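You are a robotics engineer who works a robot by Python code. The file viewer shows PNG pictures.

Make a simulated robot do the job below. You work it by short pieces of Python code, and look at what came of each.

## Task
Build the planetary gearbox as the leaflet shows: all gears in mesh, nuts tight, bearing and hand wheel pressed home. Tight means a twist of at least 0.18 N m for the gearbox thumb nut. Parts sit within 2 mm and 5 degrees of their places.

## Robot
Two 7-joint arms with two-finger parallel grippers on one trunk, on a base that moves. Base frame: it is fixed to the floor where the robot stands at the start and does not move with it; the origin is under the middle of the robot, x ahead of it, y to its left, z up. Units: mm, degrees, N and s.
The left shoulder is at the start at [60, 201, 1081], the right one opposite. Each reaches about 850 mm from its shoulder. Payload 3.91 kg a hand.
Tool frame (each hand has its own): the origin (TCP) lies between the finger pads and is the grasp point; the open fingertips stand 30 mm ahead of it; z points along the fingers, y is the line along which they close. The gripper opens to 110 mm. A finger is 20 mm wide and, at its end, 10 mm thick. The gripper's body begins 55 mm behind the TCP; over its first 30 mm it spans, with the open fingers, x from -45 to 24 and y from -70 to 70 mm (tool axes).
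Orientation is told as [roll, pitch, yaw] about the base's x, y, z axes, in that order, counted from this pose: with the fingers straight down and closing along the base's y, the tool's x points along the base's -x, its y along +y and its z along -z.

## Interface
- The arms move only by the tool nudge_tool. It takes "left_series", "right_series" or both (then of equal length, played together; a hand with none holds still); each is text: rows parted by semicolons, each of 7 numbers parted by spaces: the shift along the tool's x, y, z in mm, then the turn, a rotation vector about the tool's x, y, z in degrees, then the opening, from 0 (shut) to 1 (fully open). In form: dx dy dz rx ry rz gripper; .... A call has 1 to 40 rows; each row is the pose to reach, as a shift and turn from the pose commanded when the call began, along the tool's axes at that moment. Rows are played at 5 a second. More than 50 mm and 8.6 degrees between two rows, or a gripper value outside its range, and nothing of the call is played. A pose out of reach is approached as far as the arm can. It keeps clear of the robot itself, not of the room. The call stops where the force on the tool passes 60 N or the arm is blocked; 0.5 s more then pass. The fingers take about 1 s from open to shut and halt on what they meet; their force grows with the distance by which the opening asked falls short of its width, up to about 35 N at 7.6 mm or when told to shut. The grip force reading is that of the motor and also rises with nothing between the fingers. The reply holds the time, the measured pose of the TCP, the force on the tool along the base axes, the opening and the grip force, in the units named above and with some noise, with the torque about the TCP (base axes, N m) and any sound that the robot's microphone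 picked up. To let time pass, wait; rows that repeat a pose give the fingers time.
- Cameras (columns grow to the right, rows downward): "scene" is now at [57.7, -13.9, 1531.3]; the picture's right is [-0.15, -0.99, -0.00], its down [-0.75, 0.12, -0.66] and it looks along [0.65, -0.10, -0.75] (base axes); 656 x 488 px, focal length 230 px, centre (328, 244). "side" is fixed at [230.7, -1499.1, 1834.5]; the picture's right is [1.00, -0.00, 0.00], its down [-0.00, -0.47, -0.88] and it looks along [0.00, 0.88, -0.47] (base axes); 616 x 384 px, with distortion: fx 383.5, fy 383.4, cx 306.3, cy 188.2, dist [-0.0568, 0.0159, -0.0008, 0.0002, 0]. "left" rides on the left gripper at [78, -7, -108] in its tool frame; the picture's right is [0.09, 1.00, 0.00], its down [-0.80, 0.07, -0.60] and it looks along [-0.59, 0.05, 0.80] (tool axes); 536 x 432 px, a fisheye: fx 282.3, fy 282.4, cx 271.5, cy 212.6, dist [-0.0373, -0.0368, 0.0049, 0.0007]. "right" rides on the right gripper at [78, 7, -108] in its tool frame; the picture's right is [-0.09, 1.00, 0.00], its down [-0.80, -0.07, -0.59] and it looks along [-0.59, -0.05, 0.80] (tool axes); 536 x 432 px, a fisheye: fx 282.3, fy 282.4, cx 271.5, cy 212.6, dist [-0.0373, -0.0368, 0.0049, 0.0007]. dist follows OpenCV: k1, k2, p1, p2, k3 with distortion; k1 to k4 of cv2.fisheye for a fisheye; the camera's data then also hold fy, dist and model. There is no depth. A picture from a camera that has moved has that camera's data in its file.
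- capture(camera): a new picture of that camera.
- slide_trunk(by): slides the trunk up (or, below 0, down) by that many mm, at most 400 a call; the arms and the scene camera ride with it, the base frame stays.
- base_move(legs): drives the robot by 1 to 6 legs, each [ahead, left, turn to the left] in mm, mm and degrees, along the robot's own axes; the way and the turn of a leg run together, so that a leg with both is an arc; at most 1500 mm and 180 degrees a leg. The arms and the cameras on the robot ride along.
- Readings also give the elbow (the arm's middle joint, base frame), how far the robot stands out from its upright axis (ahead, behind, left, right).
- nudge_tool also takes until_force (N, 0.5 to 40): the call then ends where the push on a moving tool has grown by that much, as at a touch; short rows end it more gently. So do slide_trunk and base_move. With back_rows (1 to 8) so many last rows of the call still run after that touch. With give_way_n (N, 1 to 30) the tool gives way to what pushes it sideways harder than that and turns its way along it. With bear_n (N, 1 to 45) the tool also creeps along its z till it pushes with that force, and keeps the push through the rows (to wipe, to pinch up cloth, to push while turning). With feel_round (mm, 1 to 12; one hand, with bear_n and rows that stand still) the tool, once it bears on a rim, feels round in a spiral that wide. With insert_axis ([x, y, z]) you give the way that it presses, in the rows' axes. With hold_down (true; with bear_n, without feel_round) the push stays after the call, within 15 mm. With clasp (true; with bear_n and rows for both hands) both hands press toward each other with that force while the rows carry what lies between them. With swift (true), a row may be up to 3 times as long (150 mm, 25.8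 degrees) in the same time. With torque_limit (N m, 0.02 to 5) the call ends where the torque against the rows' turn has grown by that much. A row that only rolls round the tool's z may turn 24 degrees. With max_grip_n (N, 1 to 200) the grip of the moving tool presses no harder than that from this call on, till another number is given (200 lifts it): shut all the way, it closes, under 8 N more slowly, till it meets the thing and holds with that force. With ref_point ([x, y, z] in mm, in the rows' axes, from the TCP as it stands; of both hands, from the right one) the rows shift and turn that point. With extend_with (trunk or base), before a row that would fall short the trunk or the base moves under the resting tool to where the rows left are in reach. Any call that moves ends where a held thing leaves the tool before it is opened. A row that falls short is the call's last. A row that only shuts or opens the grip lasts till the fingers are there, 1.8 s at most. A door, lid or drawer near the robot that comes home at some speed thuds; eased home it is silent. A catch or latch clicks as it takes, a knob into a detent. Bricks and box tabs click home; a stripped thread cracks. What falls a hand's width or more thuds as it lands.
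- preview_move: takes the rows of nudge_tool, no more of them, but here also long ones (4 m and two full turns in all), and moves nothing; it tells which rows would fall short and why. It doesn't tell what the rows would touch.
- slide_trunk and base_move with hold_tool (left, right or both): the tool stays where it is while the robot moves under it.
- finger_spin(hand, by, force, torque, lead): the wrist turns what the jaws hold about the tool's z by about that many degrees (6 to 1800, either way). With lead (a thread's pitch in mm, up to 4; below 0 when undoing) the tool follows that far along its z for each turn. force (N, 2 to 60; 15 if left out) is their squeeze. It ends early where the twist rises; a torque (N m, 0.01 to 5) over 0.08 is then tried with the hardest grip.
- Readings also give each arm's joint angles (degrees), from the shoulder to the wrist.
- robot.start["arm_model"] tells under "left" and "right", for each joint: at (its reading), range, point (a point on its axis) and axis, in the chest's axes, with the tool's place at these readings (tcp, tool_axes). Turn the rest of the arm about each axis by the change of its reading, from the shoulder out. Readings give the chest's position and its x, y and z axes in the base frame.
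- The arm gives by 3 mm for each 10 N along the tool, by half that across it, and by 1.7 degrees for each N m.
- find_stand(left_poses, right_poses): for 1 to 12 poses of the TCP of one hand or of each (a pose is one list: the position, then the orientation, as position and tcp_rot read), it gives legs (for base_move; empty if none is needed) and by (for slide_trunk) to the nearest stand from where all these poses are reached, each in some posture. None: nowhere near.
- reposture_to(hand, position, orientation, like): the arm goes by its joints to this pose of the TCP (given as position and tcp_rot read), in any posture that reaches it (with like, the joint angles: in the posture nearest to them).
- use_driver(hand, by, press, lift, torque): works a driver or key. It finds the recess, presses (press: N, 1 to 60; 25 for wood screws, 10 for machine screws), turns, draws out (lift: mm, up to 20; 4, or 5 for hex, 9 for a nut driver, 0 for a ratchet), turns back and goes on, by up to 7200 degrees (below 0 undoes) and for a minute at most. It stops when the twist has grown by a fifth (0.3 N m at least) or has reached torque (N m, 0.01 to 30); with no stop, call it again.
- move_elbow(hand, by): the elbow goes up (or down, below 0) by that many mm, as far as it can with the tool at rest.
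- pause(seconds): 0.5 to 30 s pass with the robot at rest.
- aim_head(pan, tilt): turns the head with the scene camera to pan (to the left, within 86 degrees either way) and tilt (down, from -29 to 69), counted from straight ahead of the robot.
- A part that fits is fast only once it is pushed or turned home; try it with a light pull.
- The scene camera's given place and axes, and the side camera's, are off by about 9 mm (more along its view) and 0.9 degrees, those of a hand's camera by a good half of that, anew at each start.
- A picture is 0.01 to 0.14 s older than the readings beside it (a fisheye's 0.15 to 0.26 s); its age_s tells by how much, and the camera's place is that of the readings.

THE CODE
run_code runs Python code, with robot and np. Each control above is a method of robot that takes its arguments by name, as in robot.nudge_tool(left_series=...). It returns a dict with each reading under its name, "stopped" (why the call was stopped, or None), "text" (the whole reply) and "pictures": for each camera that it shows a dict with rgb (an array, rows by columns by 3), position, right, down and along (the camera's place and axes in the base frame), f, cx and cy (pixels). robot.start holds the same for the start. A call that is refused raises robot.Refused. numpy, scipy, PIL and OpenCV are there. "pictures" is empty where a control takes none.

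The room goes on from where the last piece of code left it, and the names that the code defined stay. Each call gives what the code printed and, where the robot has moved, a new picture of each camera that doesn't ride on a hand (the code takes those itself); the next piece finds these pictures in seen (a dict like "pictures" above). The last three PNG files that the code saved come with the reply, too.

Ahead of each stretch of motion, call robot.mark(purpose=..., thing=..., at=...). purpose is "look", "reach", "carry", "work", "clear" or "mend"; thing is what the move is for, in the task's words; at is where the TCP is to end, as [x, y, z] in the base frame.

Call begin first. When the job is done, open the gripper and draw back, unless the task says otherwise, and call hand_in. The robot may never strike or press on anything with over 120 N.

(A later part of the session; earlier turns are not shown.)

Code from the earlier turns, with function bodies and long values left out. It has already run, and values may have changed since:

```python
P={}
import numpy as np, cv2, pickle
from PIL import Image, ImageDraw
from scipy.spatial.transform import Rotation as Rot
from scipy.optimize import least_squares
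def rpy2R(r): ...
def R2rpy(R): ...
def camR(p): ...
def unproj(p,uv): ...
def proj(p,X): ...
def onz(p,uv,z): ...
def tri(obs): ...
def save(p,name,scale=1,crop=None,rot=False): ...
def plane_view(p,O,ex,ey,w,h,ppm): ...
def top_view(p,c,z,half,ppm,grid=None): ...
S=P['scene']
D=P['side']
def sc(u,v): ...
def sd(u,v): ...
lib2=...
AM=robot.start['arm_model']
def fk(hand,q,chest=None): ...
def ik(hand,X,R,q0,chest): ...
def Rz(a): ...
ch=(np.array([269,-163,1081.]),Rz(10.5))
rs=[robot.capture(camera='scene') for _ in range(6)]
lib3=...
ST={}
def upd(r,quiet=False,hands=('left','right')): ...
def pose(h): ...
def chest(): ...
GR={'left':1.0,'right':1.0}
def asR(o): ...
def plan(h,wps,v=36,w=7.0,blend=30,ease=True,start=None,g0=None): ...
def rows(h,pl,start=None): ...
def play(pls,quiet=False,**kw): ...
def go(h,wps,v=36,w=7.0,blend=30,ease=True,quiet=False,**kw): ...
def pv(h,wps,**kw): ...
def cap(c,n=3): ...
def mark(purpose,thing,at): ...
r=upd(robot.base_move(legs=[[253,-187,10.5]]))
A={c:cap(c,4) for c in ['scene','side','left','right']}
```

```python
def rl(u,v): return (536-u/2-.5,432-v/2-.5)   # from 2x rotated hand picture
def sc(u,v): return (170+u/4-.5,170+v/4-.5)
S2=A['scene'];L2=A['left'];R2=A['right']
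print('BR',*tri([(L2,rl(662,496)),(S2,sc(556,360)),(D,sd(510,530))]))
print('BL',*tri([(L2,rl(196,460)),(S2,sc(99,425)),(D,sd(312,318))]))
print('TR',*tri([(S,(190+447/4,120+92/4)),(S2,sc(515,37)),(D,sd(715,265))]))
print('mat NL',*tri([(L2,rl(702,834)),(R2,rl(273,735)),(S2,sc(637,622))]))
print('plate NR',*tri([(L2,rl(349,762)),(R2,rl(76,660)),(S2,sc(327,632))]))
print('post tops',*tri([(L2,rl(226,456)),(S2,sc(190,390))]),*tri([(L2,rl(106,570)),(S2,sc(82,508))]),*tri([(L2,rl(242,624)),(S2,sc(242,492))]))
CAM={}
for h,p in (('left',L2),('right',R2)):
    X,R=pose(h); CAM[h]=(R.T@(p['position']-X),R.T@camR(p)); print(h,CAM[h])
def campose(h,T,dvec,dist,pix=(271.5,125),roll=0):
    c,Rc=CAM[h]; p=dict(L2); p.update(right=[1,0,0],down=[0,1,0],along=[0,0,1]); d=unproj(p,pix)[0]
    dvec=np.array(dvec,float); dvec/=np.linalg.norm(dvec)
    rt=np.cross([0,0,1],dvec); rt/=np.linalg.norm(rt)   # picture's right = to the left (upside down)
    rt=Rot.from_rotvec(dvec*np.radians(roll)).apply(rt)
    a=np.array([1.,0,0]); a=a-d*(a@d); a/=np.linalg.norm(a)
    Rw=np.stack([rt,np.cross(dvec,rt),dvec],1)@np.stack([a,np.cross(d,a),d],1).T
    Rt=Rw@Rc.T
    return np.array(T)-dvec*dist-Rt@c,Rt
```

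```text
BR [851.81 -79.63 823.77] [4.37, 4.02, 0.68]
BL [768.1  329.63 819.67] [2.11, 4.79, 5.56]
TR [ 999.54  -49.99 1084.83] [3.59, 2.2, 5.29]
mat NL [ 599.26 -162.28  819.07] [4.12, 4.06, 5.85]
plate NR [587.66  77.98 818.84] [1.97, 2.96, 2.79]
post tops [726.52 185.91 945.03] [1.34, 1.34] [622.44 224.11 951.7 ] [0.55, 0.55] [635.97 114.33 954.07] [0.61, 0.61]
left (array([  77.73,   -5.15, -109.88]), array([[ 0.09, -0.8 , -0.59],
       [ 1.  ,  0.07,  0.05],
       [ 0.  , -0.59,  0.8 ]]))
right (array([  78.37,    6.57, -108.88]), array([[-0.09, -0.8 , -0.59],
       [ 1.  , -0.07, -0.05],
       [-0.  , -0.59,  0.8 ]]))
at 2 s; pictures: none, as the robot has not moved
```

```python
for c in ('left','right'):
    for _ in range(3):
        p=robot.capture(camera=c)['pictures'][c]; print(p['position'],p['along']*1000,p['right']*1000)
BL=np.array([767,330,820.]);BR=np.array([852,-80,822.]);TR=np.array([999,-50,1084.])
ex=(BR-BL)/np.linalg.norm(BR-BL); eu=TR-BR; eu-=ex*(eu@ex); H=np.linalg.norm(eu); eu/=H; nn=np.cross(ex,eu); W=np.linalg.norm(BR-BL)
print(W,H,nn)
C=BL+ex*W/2+eu*H*0.46
X,R=campose('left',C,-nn,265,pix=(271.5,122)); print(X,R2rpy(R),'tip clearance',(X+R[:,2]*30-BL)@nn)
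pv('left',[(X,R,None)])
print(ik('left',X,R,ST['left_joint angles'],chest()))
```

```text
[ 609.4  -38.3 1195.5] [ 571.2  160.4 -805. ] [-267.1  963.7    2.5]
[ 609.4  -38.3 1195.5] [ 571.2  160.4 -805. ] [-267.1  963.7    2.5]
[ 609.4  -38.3 1195.5] [ 571.2  160.4 -805. ] [-267.1  963.7    2.5]
[ 593.  -356.  1219.9] [ 589.3   57.1 -805.9] [-94.6 995.5   1.3]
[ 593.  -356.  1219.9] [ 589.3   57.1 -805.9] [-94.6 995.5   1.3]
[ 593.  -356.  1219.9] [ 589.3   57.1 -805.9] [-94.6 995.5   1.3]
418.72305883483415 301.91066804662563 [-0.85 -0.17  0.5 ]
[ 780.77  118.5  1044.1 ] [  4.48 -42.     4.97] tip clearance 107.88648210136074
every row is in reach
(array([-36.46,  27.38, -34.98, 108.29, -42.73,  10.74,  38.28]), np.float64(0.00628800678745807))
at 2 s; pictures: scene, side
```

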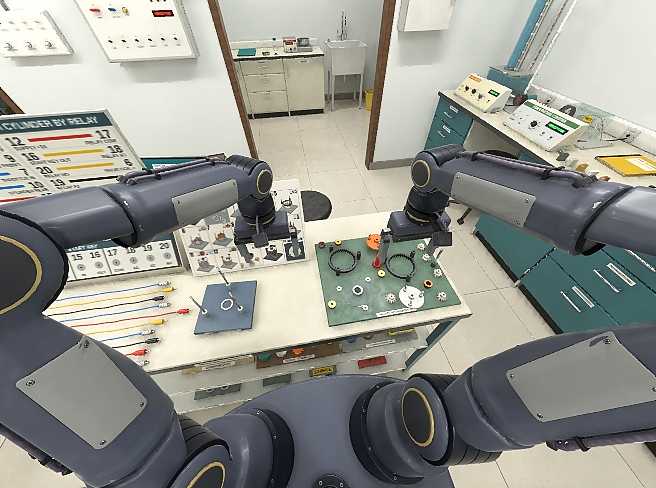

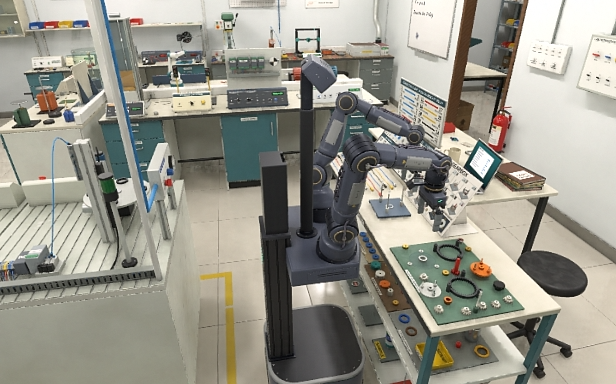

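```python
mark('look','the leaflet',X)
go('left',[(X,R,None)])
B1=cap('left',8)
save(B1,'l.png',2.5,(0,0,536,280),rot=True)
Image.fromarray(plane_view(B1,BL+eu*(H+10)-ex*10,ex,-eu,W+20,H+20,3.2)).save('leaf.png')
```

```text
t 5.0 stopped: None
  left [776.7, 118.4, 1046.0] [4.4, -42.1, 4.8] F [0.6, -1.2, 0.6] T [0.01, 0.03, -0.02] open 110.1 gf 0.1 q [-28.7, 24.4, -24.5, 108.8, -58.1, 14.5, 50.7]
  | left joints allow a turn about the tool's z of: [230.0, -240.0]
at 5 s; pictures: scene, side, l.png, leaf.png
```

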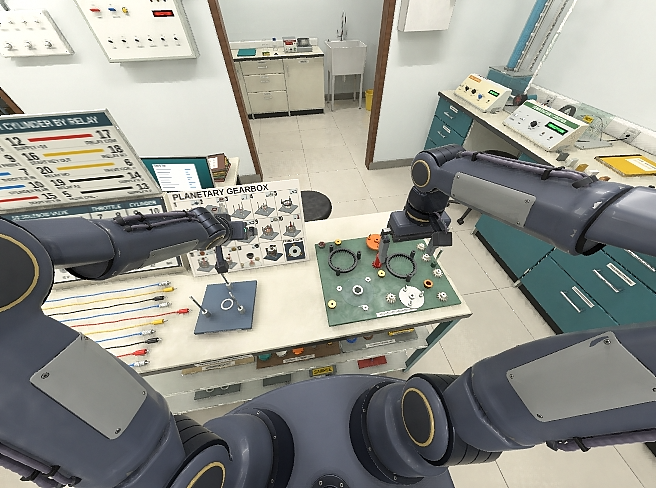

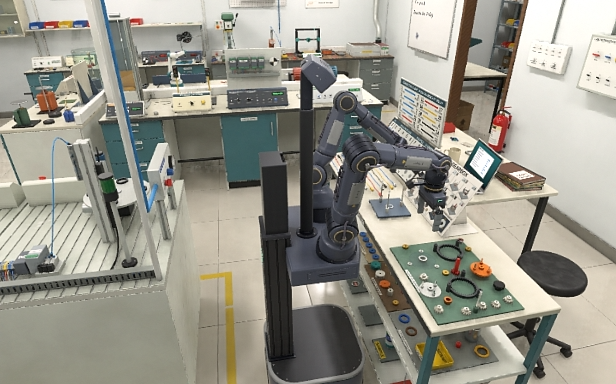

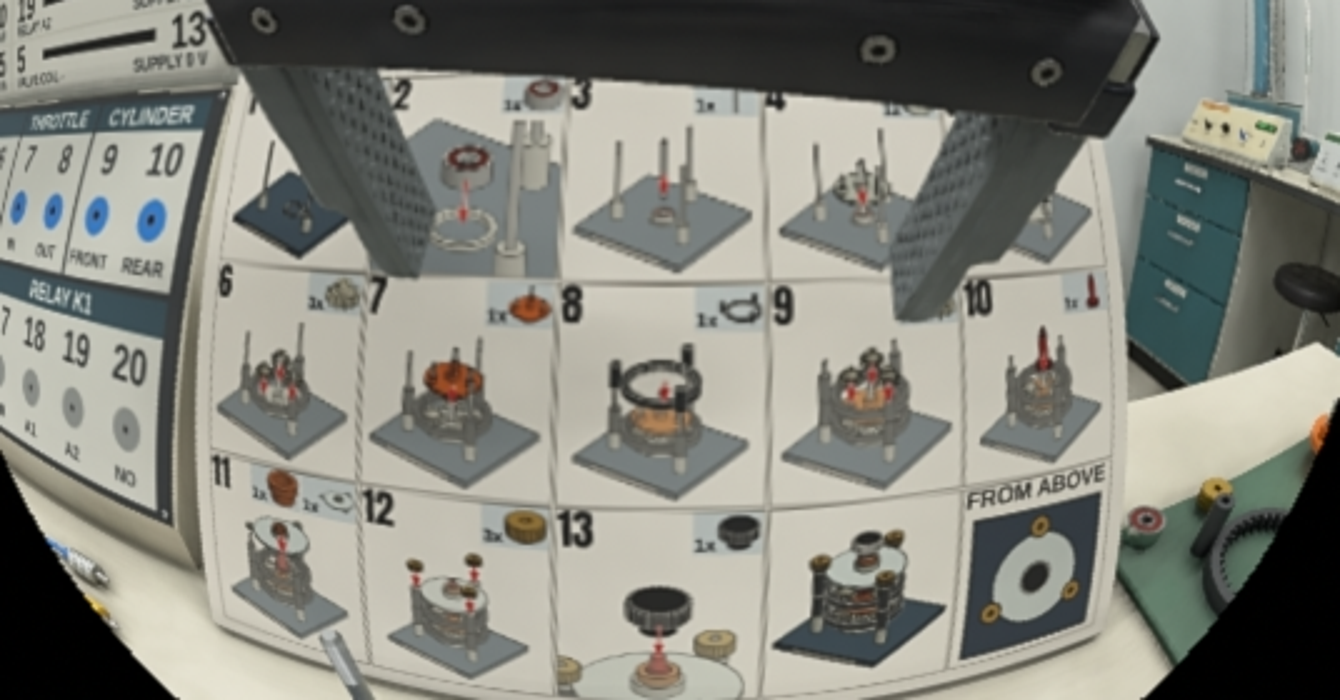

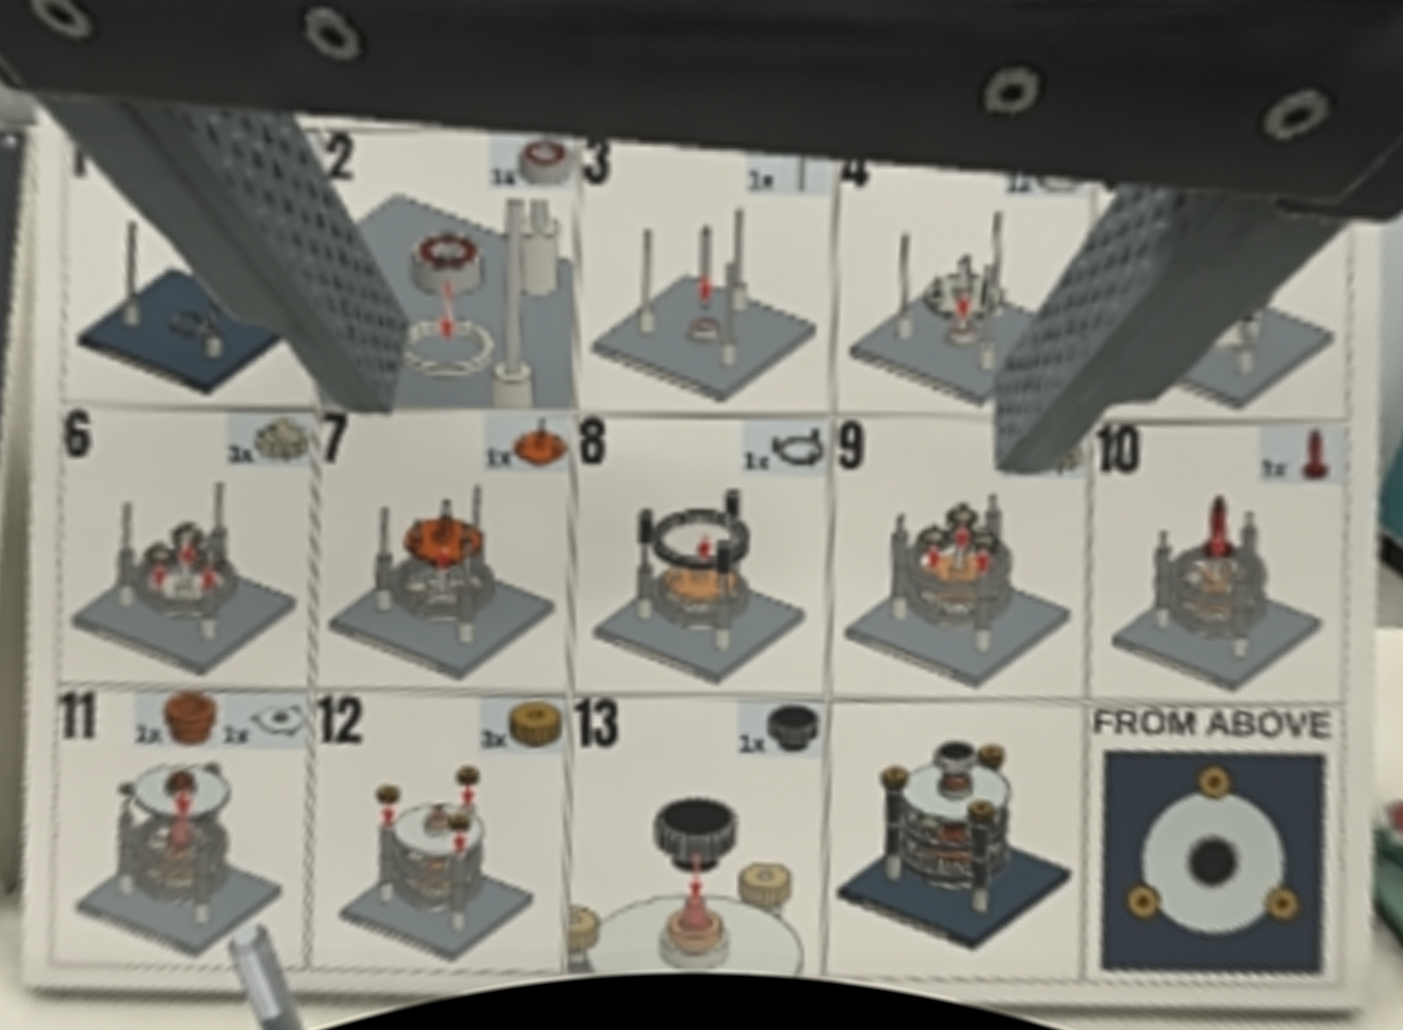

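```python
print(robot.start['text'][:0])
for h,p in (('left',B1),('left',L2),('left',P['left']),('right',R2),('right',P['right']),('right',cap('right',1))):
    Rt=camR(p)@CAM[h][1].T
    c=np.array([78,-7 if h=='left' else 7,-108.])
    print(h,p['position']-Rt@c,R2rpy(Rt))
print(ST['right_position'],ST['chest position'],ST['chest axes'],ST['robot x, y, heading'])
print(fk('left',ST['left_joint angles'],chest())[0])
S3=cap('scene',8); print(S3['position'],S2['position'])
Image.fromarray(plane_view(S3,BL+eu*(H+10)-ex*10,ex,-eu,W+20,H+20,2.5)).save('leaf2.png')
Image.fromarray(plane_view(B1,BL+eu*100,ex,-eu,W*0.8,105,4.2)).save('leaf.png')
Image.fromarray(plane_view(B1,BL+eu*280+ex*85,ex,-eu,W*0.55,190,5.5)).save('leaf3.png')
```

```text
left [ 778.3   120.69 1047.5 ] [  4.48 -42.01   5.01]
left [ 684.53  -16.74 1087.39] [ 0.2  0.1 10.6]
left [ 441.33   70.39 1088.38] [0.07 0.02 0.19]
right [ 670.82 -348.89 1111.78] [-0.1  0.1 10.5]
right [ 367.74 -255.19 1112.44] [-0.18 -0.09 -0.18]
right [ 669.92 -349.7  1112.21] [-0.24 -0.13 10.33]
[670.0, -347.4, 1112.3] [264.6, -166.5, 1081.4] [[0.9833, 0.1817, -0.0014], [-0.1817, 0.9833, 0.0002], [0.0015, 0.0, 1.0]] [265.3, -166.4, 10.2]
[ 777.44  118.15 1048.61]
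[ 322.  -168.9 1531.3] [ 322.7 -169.5 1531.2]
at 5 s; pictures: leaf2.png, leaf.png, leaf3.png
```

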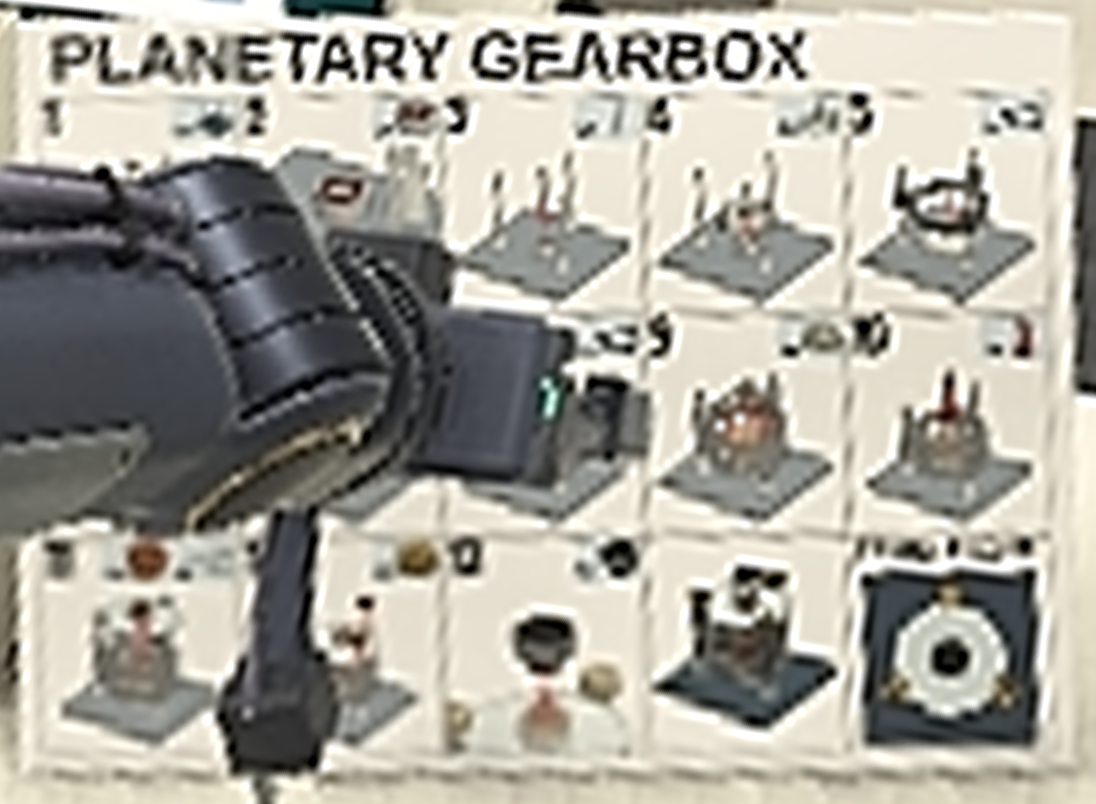

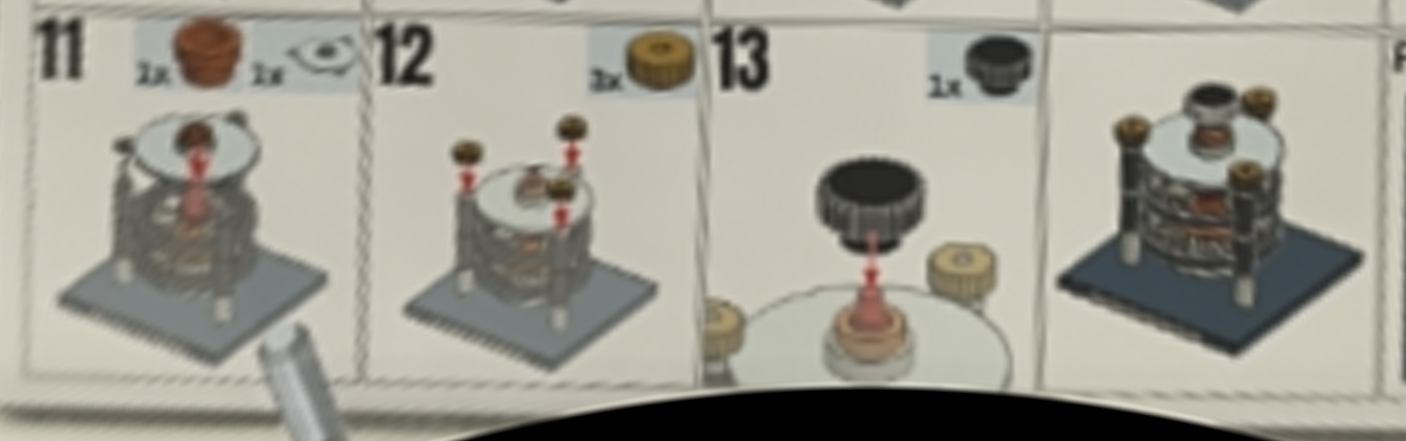

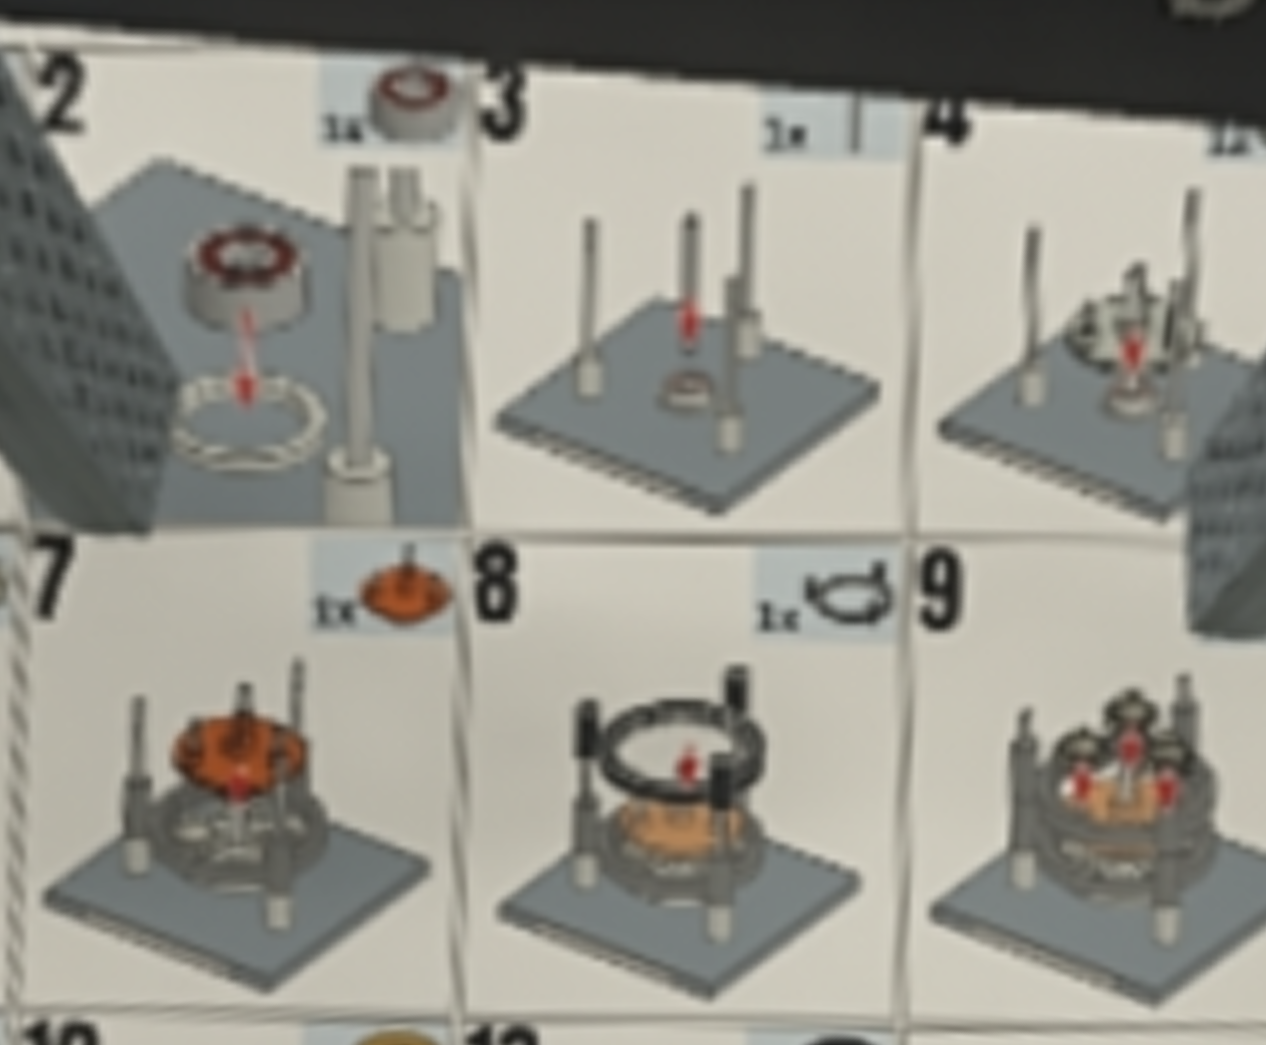

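```python
R3=cap('right',8)
print(R2['position'],R3['position'],np.degrees(Rot.from_matrix(camR(R3)@camR(R2).T).as_rotvec()))
def gray(p): return cv2.cvtColor(p['rgb'],cv2.COLOR_RGB2GRAY)
def flow(a,b,pts,win=21):
    q,st,e=cv2.calcOpticalFlowPyrLK(gray(a),gray(b),np.float32(pts).reshape(-1,1,2),None,winSize=(win,win),maxLevel=2,criteria=(3,50,1e-4)); return q.reshape(-1,2)
pts=np.array([rl(408,610),rl(290,656),rl(552,660),rl(730,597),rl(535,542),rl(772,652)])
print(flow(R2,R3,pts)-pts)
print(proj(R3,onz(R2,pts,830))-pts)
pts=np.array([sc(750,480),sc(647,537),sc(884,512),sc(1033,455),sc(228,537)])
print(flow(S2,S3,pts,15)-pts); print(proj(S3,onz(S2,pts,830))-pts)
r=robot.preview_move(right_series='0 0 1 0 0 0 1'); print(r.keys())
```

```text
[ 593.  -356.  1219.9] [ 591.6 -356.4 1220. ] [-0.1  -0.25 -0.17]
[[ 0.43 -0.7 ]
 [ 0.87 -0.66]
 [ 0.4  -0.61]
 [-0.03 -0.55]
 [ 0.31 -0.44]
 [ 0.05 -0.66]]
[[ 0.93 -0.37]
 [ 0.81 -0.37]
 [ 0.98 -0.22]
 [ 1.1  -0.17]
 [ 1.07 -0.39]
 [ 1.01 -0.07]]
[[ 0.14 -0.07]
 [ 0.02 -0.06]
 [ 0.08 -0.07]
 [ 0.03 -0.05]
 [ 0.08 -0.09]]
[[ 0.08 -0.07]
 [ 0.1  -0.09]
 [ 0.06 -0.08]
 [ 0.02 -0.06]
 [ 0.15 -0.1 ]]
dict_keys(['stopped', 'text', 'every row is in reach', 'pictures'])
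at 5 s; pictures: scene, side
```

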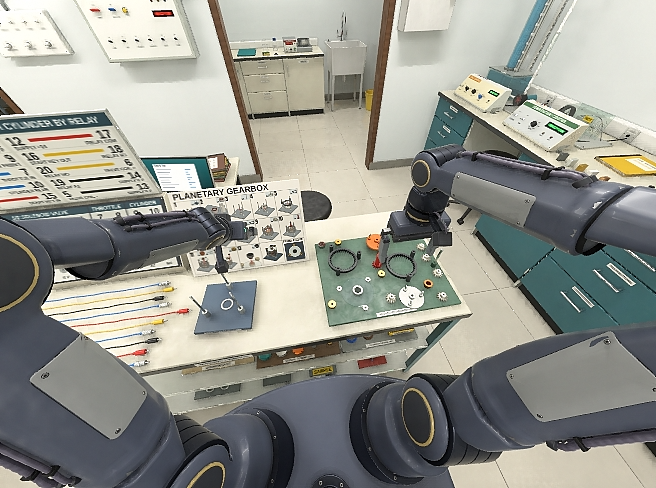

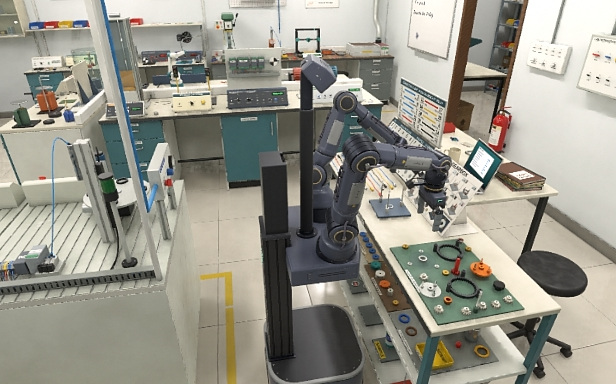

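```python
Image.fromarray(top_view(R3,(790,-345),830,(200,260),2.6,grid=50)).save('t1.png')
Image.fromarray(top_view(L2,(790,-170),830,(200,150),2.6,grid=50)).save('t2.png')
Image.fromarray(top_view(L2,(680,200),830,(120,140),4,grid=50)).save('t3.png')
```

```text
at 5 s; pictures: t1.png, t2.png, t3.png
```

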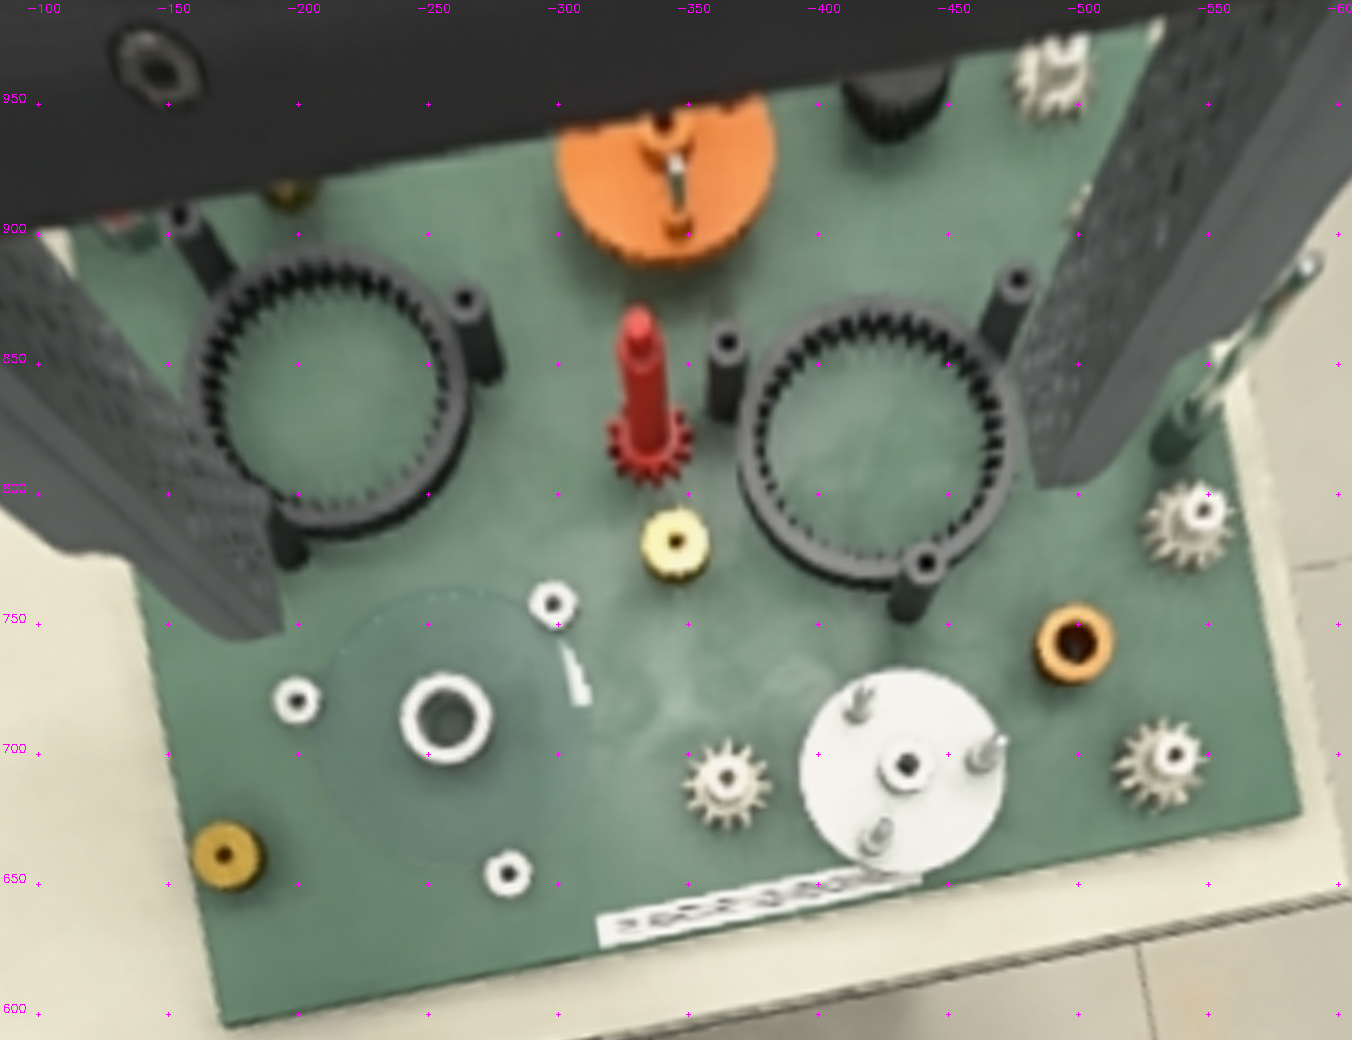

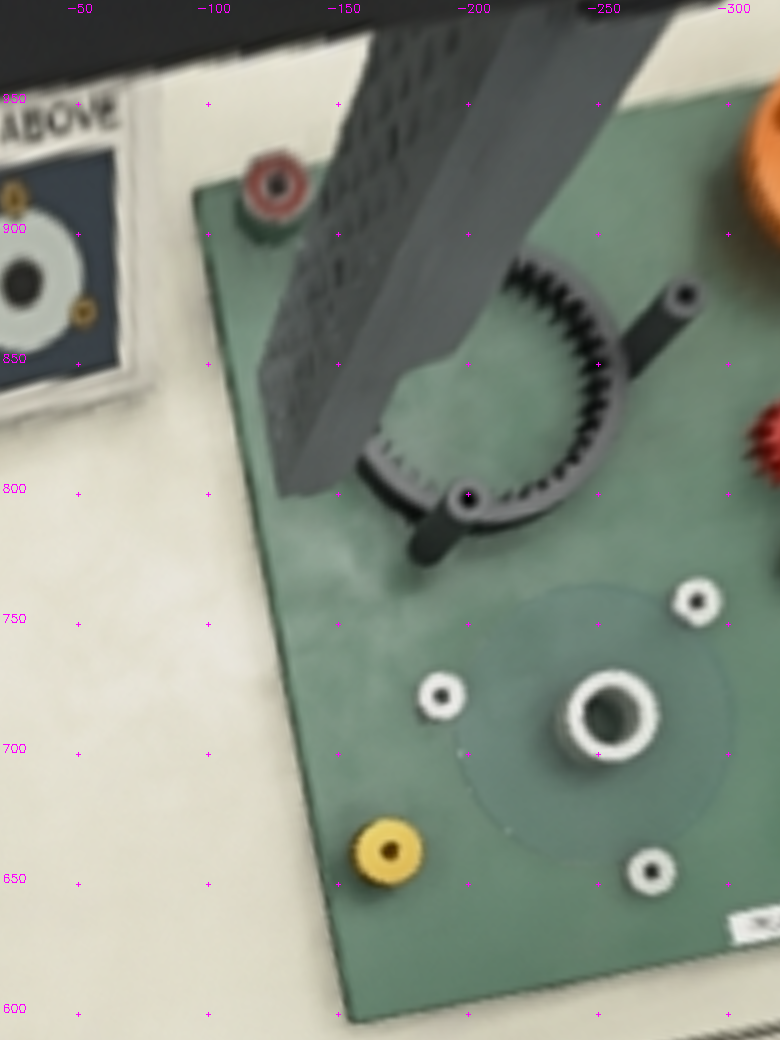

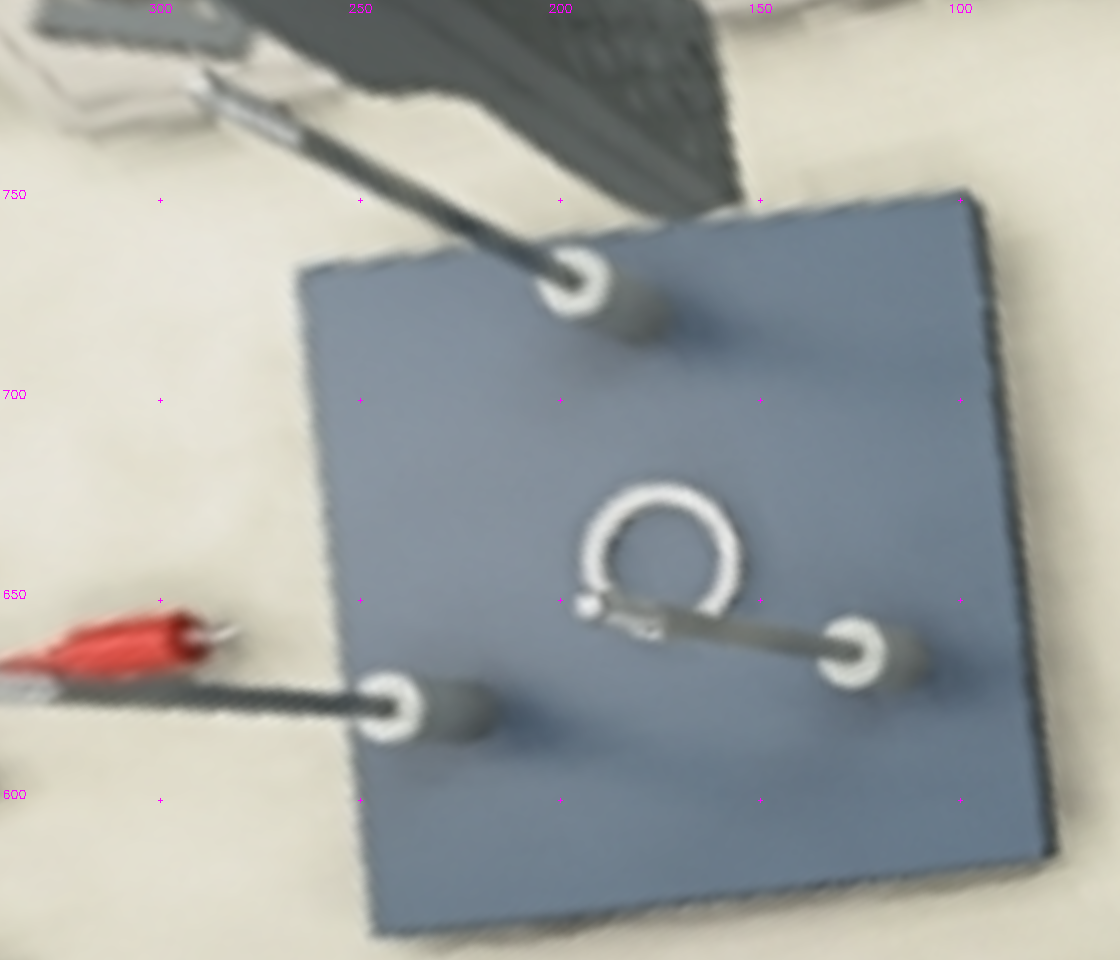

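```python
CAM['left']=(np.array([78,-7,-108.]),CAM['left'][1]); CAM['right']=(np.array([78,7,-108.]),CAM['right'][1])
PC=np.array([662,175.])
def fakecam(h,X,R):
    p=dict(L2); Rc=R@CAM[h][1]; p.update(position=X+R@CAM[h][0],right=Rc[:,0],down=Rc[:,1],along=Rc[:,2]); return p
hp=[[x,y,z] for x in(-45,24) for y in(-75,0,75) for z in(-55,-120)]+[[x,y,z] for x in(-10,10) for y in(-20,20) for z in(30,-10)]+[[105,y,z] for y in(-30,20) for z in(-100,-140)]+[[x,y,z] for x in(-50,50) for y in (-50,50) for z in (-160,-250)]
hp=np.array(hp,float)
voi=np.array([[PC[0]+r*np.cos(a),PC[1]+r*np.sin(a),z] for z,r in((830,45),(880,62),(950,62),(1000,20)) for a in np.arange(8)*np.pi/4])
U=np.array([.9833,.182,0]);V=np.array([-.182,.9833,0])
Xc,Rc_=pose('left'); q0=np.array(ST['left_joint angles']); chs=chest()
def costf(v,az,full=False):
    dist,zc=v[:2]; R=rpy2R(v[2:5]); cp=np.array([PC[0]+dist*np.cos(np.radians(az)),PC[1]+dist*np.sin(np.radians(az)),zc]); X=cp-R@CAM['left'][0]
    uv=proj(fakecam('left',X,R),voi); rad=np.hypot(uv[:,0]-271.5,uv[:,1]-212.6)
    lim=np.where(np.abs(uv[:,0]-271)<55,135,225)
    pts=X+hp@R.T; rr=np.linalg.norm(pts[:,:2]-PC,axis=1)
    pen=[np.maximum(0,rad-250),np.maximum(0,6-uv[:,1]),np.maximum(0,uv[:,1]-np.interp(np.abs(uv[:,0]-271),[0,45,75,300],[135,135,228,228])),np.maximum(0,np.where(pts[:,2]>900,135,120)-rr),np.maximum(0,865-pts[:,2]),np.maximum(0,50-(pts-BL)@nn)]
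    if full: return X,R,cp,[round(float(p.max()),1) for p in pen]
    return np.r_[np.concatenate(pen),0.02*np.hypot(dist,zc-890),0.03*(zc-1000),0.01*np.array(v[2:5])]
rng=np.random.default_rng(0)
for az in(100,115,150):
    res=[]
    for k in range(14):
        v0=[250,1010,rng.uniform(-70,20),rng.uniform(-70,20),rng.uniform(-100,40)]
        s=least_squares(costf,v0,args=(az,),max_nfev=60)
        X,R,cp,pen=costf(s.x,az,True); q,e=ik('left',X,R,q0,chs)
        res.append((round(s.cost,1),s.x.round(0),X.round(0),pen,q.round(0),round(e,1)))
    res.sort(key=lambda t:t[0]); last=None
    for t in res:
        if t[0]!=last and t[0]<60: print(az,*t)
        last=t[0]
```

```text
100 13.9 [245. 982. -33. -29. -16.] [715. 334. 938.] [0.0, 0.0, 0.0, 0.1, 0.0, 0.0] [  15.   57.  -47.   59. -123.  -93.   87.] 0.0
100 14.0 [241. 996. -32. -22. -14.] [712. 335. 938.] [0.1, 0.0, 0.0, 0.1, 0.0, 0.0] [  13.   57.  -50.   57. -125.  -93.   93.] 0.0
100 14.3 [ 242. 1001.  -33.  -29.  -14.] [718. 334. 957.] [0.1, 0.0, 0.0, 0.1, 0.0, 0.0] [  14.   54.  -47.   59. -123.  -93.   90.] 0.0
100 15.4 [255. 995. -58.  11.   5.] [690. 345. 918.] [0.0, 0.0, 0.0, 0.0, 0.0, 0.0] [ 44.  71.  26.  27.   2. 114. -25.] 0.0
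100 15.8 [260. 990. -62.  13.   5.] [689. 345. 917.] [0.0, 0.1, 0.1, 0.0, 0.0, 0.1] [ 46.  72.  32.  27.   0. 115. -22.] 4.6
100 15.9 [260. 987. -96.  21.  11.] [710. 338. 962.] [0.0, 0.0, 0.0, 0.0, 0.0, 0.0] [  50.   73.   21.   36. -137. -115.  172.] 18.9
100 16.0 [266. 966. -17. -50. -36.] [706. 338. 957.] [0.0, 0.0, 0.0, 0.1, 0.0, 0.0] [  20.   51.  -40.   65. -119.  -91.   61.] 0.0
100 16.6 [267. 989. -80.  13.   6.] [696. 340. 947.] [0.0, 0.1, 0.0, 0.1, 0.0, 0.0] [  50.   72.   34.   33. -164. -115.  164.] 21.7
100 18.1 [ 274. 1003.  -28.  -59.  -87.] [ 575.  318. 1019.] [0.1, 0.0, 0.0, 0.1, 0.0, 0.0] [  21.   45.  -28.   67. -164. -115.   26.] 42.0
100 18.5 [ 282.  969.    7.  -68. -113.] [ 583.  327. 1001.] [0.0, 0.0, 0.0, 0.0, 0.0, 0.0] [  42.   47.    2.   62. -164. -115.   28.] 28.5
100 19.1 [288. 989. -43. -59. -68.] [ 591.  329. 1012.] [0.0, 0.0, 0.0, 0.1, 0.0, 0.0] [  31.   46.  -13.   64. -164. -115.   42.] 57.0
100 21.0 [ 281. 1019.   -2.  -54.  -57.] [ 689.  342. 1018.] [0.0, 0.0, 0.0, 1.7, 0.0, 0.0] [  20.   44.  -39.   65. -122.  -97.   51.] 0.0
100 21.3 [ 194. 1102.  -20.   33.   27.] [649. 343. 972.] [0.1, 0.0, 0.0, 0.1, 0.0, 0.0] [ 31.  52.   2.  48.  -5. 106.  -3.] 0.0
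115 13.6 [241. 985. -33. -17.   1.] [663. 342. 917.] [0.1, 0.0, 0.0, 0.2, 0.0, 0.0] [ 53.  44.  24.  73.   1.  67. -52.] 0.0
115 13.9 [244. 987. -40. -10.   8.] [659. 345. 915.] [0.1, 0.0, 0.0, 0.0, 0.0, 0.0] [ 53.  47.  22.  68.   4.  74. -45.] 0.0
115 14.0 [244. 989. -43.  -7.  11.] [659. 346. 916.] [0.0, 0.0, 0.0, 0.1, 0.0, 0.0] [ 53.  49.  23.  66.   6.  77. -41.] 0.0
115 14.1 [ 232. 1016.  -32.  -10.    6.] [662. 343. 936.] [0.0, 0.0, 0.0, 0.2, 0.0, 0.0] [ 47.  42.  17.  71.   3.  71. -43.] 0.0
115 14.4 [247. 989. -31. -35.  -2.] [675. 346. 955.] [0.1, 0.1, 0.0, 0.0, 0.0, 0.0] [  15.   44.  -45.   78. -119.  -80.   83.] 0.0
115 15.2 [251. 992. -99.  22.  29.] [675. 345. 972.] [0.0, 0.0, 0.0, 0.1, 0.0, 0.0] [  43.   62.  -15.   58. -103. -115.  157.] 0.0
115 15.4 [259. 982. -20. -49. -14.] [671. 350. 973.] [0.0, 0.0, 0.0, 0.1, 0.0, 0.0] [  19.   39.  -40.   84. -114.  -77.   64.] 0.0
115 15.5 [261. 968.  -9. -58. -26.] [666. 343. 977.] [0.1, 0.0, 0.0, 0.0, 0.0, 0.0] [  23.   38.  -36.   87. -110.  -78.   50.] 0.0
115 15.7 [ 231. 1036.  -42.    9.   22.] [648. 346. 939.] [0.1, 0.2, 0.0, 0.1, 0.0, 0.0] [ 47.  46.  14.  64.   9.  84. -23.] 0.0
115 16.1 [ 260.  966.   24.  -56. -121.] [532. 279. 976.] [0.0, 0.0, 0.0, 0.1, 0.0, 0.0] [  23.   40.  -36.   84. -150. -103.   -0.] 0.0
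115 18.7 [285. 988. -18. -59. -76.] [ 547.  300. 1001.] [0.0, 0.0, 0.0, 0.0, 0.0, 0.0] [  22.   44.  -39.   74. -149. -114.   25.] 0.0
115 29.9 [367. 999.  13. -69. -77.] [ 565.  393. 1034.] [0.0, 0.5, 0.2, 0.0, 0.0, 0.0] [  45.   43.  -24.   62. -128. -115.   36.] 0.0
115 33.3 [ 275. 1124.  -37.  -34.  -60.] [ 553.  295. 1092.] [0.0, 0.0, 0.2, 0.0, 0.0, 0.0] [  11.   32.  -37.   71. -164. -115.   57.] 4.6
150 12.8 [234. 974. -38. -13.  38.] [573. 303. 905.] [0.0, 0.0, 0.0, 0.1, 0.0, 0.0] [  14.   36.  -49.  108. -114.  -62.  102.] 0.0
150 13.7 [240. 992. -32. -13.  36.] [563. 310. 917.] [0.1, 0.0, 0.0, 0.1, 0.0, 0.0] [ 57.  23.  10. 109.  27.  40. -51.] 0.0
150 13.8 [244. 980. -33. -20.  34.] [567. 313. 917.] [0.0, 0.0, 0.0, 0.0, 0.0, 0.0] [  11.   32.  -51.  111. -114.  -57.   94.] 0.0
150 14.5 [251. 968. -29. -44.  30.] [575. 323. 951.] [0.0, 0.0, 0.0, 0.1, 0.0, 0.0] [ 19.  23. -42. 119. -95. -53.  61.] 0.0
150 14.6 [ 248.  973.   38.  -11. -102.] [498. 194. 909.] [0.0, 0.0, 0.0, 0.0, 0.0, 0.0] [  17.   18.  -40.  139. -105.  -41.  -54.] 0.0
150 15.0 [254. 979. -55.  -5.  51.] [560. 314. 919.] [0.0, 0.0, 0.0, 0.0, 0.0, 0.0] [  27.   37.  -43.  105. -110.  -77.  108.] 0.0
150 15.8 [263. 962.  10. -61.  -8.] [566. 313. 979.] [0.0, 0.0, 0.0, 0.1, 0.0, 0.0] [ 19.  19. -43. 129. -77. -57.  17.] 0.0
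150 16.1 [264. 970.  13. -59. -76.] [495. 190. 984.] [0.0, 0.0, 0.0, 0.0, 0.0, 0.0] [  20.   21.  -43.  120. -134.  -81.   11.] 0.0
150 16.2 [264. 976.  17. -57. -79.] [495. 189. 987.] [0.0, 0.0, 0.0, 0.1, 0.0, 0.0] [  18.   19.  -44.  121. -134.  -79.   10.] 0.0
150 16.3 [267. 971. -67.  -9.  51.] [559. 313. 934.] [0.0, 0.0, 0.0, 0.1, 0.0, 0.0] [  35.   39.  -37.  103. -108.  -87.  102.] 0.0
150 17.2 [272. 987.   5. -55. -66.] [495. 197. 990.] [0.0, 0.0, 0.0, 0.0, 0.0, 0.0] [  14.   18.  -47.  120. -136.  -78.   19.] 0.0
150 26.9 [ 217. 1121.  -13.   20.   49.] [511. 299. 994.] [0.1, 0.0, 0.0, 0.1, 0.0, 0.0] [ 19.  18. -25.  98.   4.  73.  -3.] 0.0
at 5 s; pictures: none, as the robot has not moved
```

```python
OFF={'left':[], 'right':[]}
def campose_tool(h):
    p=robot.capture(camera=h)['pictures'][h]
    R=camR(p)@CAM[h][1].T
    return p['position']-R@CAM[h][0],R
X,R,cp,pen=costf([240,1005,-33,-13,-4],106,True); print(X,cp,pen,ik('left',X,R,[47,42,17,71,3,71,-43],chs))
wps=[((725,300,1030),(-15,-22,0),30),(X,R,0)]
pv('left',wps,blend=70)
pl=plan('left',wps,blend=70)
posts=np.array([[726.5,186],[622,224],[636,114]])
for p,r_,g in pl:
    h2=hp.copy(); h2[12:20,1]=np.sign(h2[12:20,1])*(g*55+15); pts=p+h2@r_.T
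    d=[np.hypot(np.linalg.norm(pts[:,:2]-q,axis=1),np.maximum(0,pts[:,2]-955)).min() for q in posts]
    print(p,np.min(d).round(0),((pts-BL)@nn).min().round(0),pts[:,2].min().round(0))
```

```text
[689.15 346.1  930.58] [ 595.85  405.7  1005.  ] [4.2, 0.0, 0.0, 0.0, 0.0, 0.0] (array([ 44.74,  48.23,  18.57,  61.01,   0.48,  77.96, -50.38]), np.float64(0.000802177267809285))
every row is in reach
[ 771.03  138.32 1044.25] 81.0 105.0 1013.0
[ 761.58  171.51 1041.32] 81.0 103.0 1010.0
[ 752.13  204.7  1038.4 ] 74.0 102.0 1004.0
[ 742.68  237.9  1035.47] 59.0 103.0 999.0
[ 733.11  269.26 1030.  ] 66.0 104.0 992.0
[ 723.14  294.94 1016.61] 82.0 103.0 979.0
[712.78 314.8  995.12] 98.0 100.0 957.0
[702.07 329.48 966.42] 105.0 90.0 929.0
[692.92 341.25 941.03] 108.0 75.0 905.0
[689.15 346.1  930.58] 110.0 69.0 896.0
at 5 s; pictures: scene, side
```

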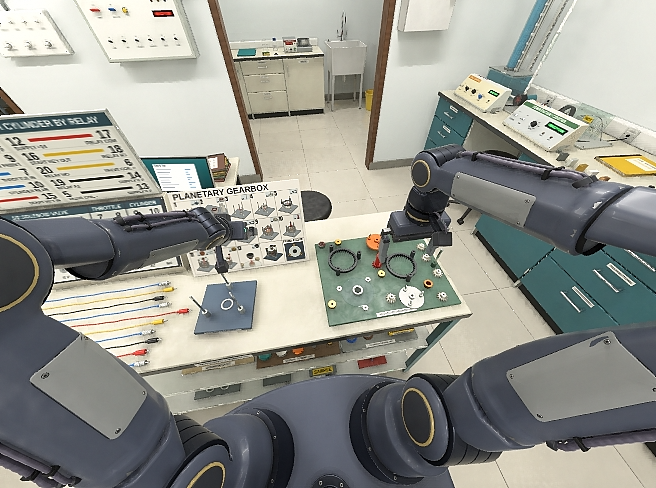

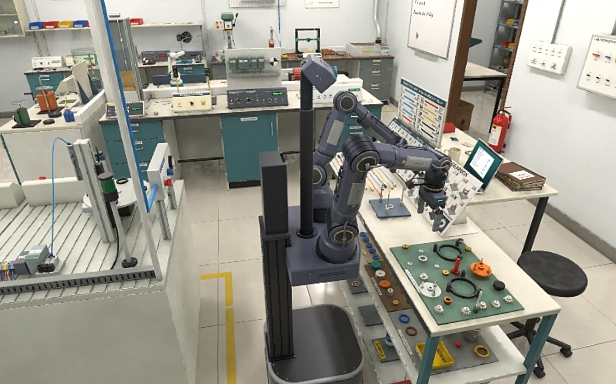

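```python
lib4=r'''
POSE={}; HIST=[]
def refresh():
    for h in('left','right'):
        POSE[h]=campose_tool(h)
def pose(h): return POSE[h][0].copy(),POSE[h][1].copy()
def upd(r,quiet=False,hands=('left','right')):
    for k in r:
        if k not in('pictures',): ST[k]=r[k]
    refresh()
    HIST.append({k:r.get(k) for k in r if k not in('pictures','text','arm_model')}|{'cam':{h:pose(h) for h in POSE}})
    if not quiet:
        print('t',r.get('time_s'),'stopped:',r.get('stopped'))
        for h in hands:
            if h+'_position' in r: print(' ',h,'read',r[h+'_position'],r[h+'_tcp_rot'],'cam',pose(h)[0],R2rpy(pose(h)[1]),'\n    F',r[h+'_force'],'T',r[h+'_torque'],'open',r[h+'_opening'],'gf',r[h+'_grasp_force'],'q',r[h+'_joint angles'])
        known=('time_s','left_','right_','trunk travel','robot x','stands out','chest ','head pan')
        for l in r['text'].split('\n'):
            if not l.startswith(known) or 'mean' in l: print('  |',l)
    return r
'''
open('lib4.py','w').write(lib4); exec(lib4)
refresh()
mark('clear','the leaflet',X)
go('left',wps,blend=70); print(X,R2rpy(R)); print(pose('right')[0],ST['right_position'],ST['chest position'])
L3=cap('left',6); S4=cap('scene',8); R4=cap('right',6)
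save(L3,'l.png',4,(0,0,300,260),rot=True)
```

```text
t 8.1 stopped: None
  left read [690.5, 344.3, 927.6] [-33.1, -13.0, -4.1] cam [693.03 345.32 929.09] [-33.07 -13.09  -3.98] 
    F [-0.4, 0.3, 0.0] T [-0.01, -0.01, -0.01] open 0.0 gf 27.2 q [44.3, 47.9, 17.8, 62.0, 1.2, 77.1, -50.8]
  | left joints allow a turn about the tool's z of: [140.0, -240.0]
[689.15 346.1  930.58] [-33. -13.  -4.]
[ 669.39 -346.65 1112.23] [670.3, -348.0, 1112.0] [264.0, -164.5, 1081.0]
at 8 s; pictures: scene, side, l.png
```

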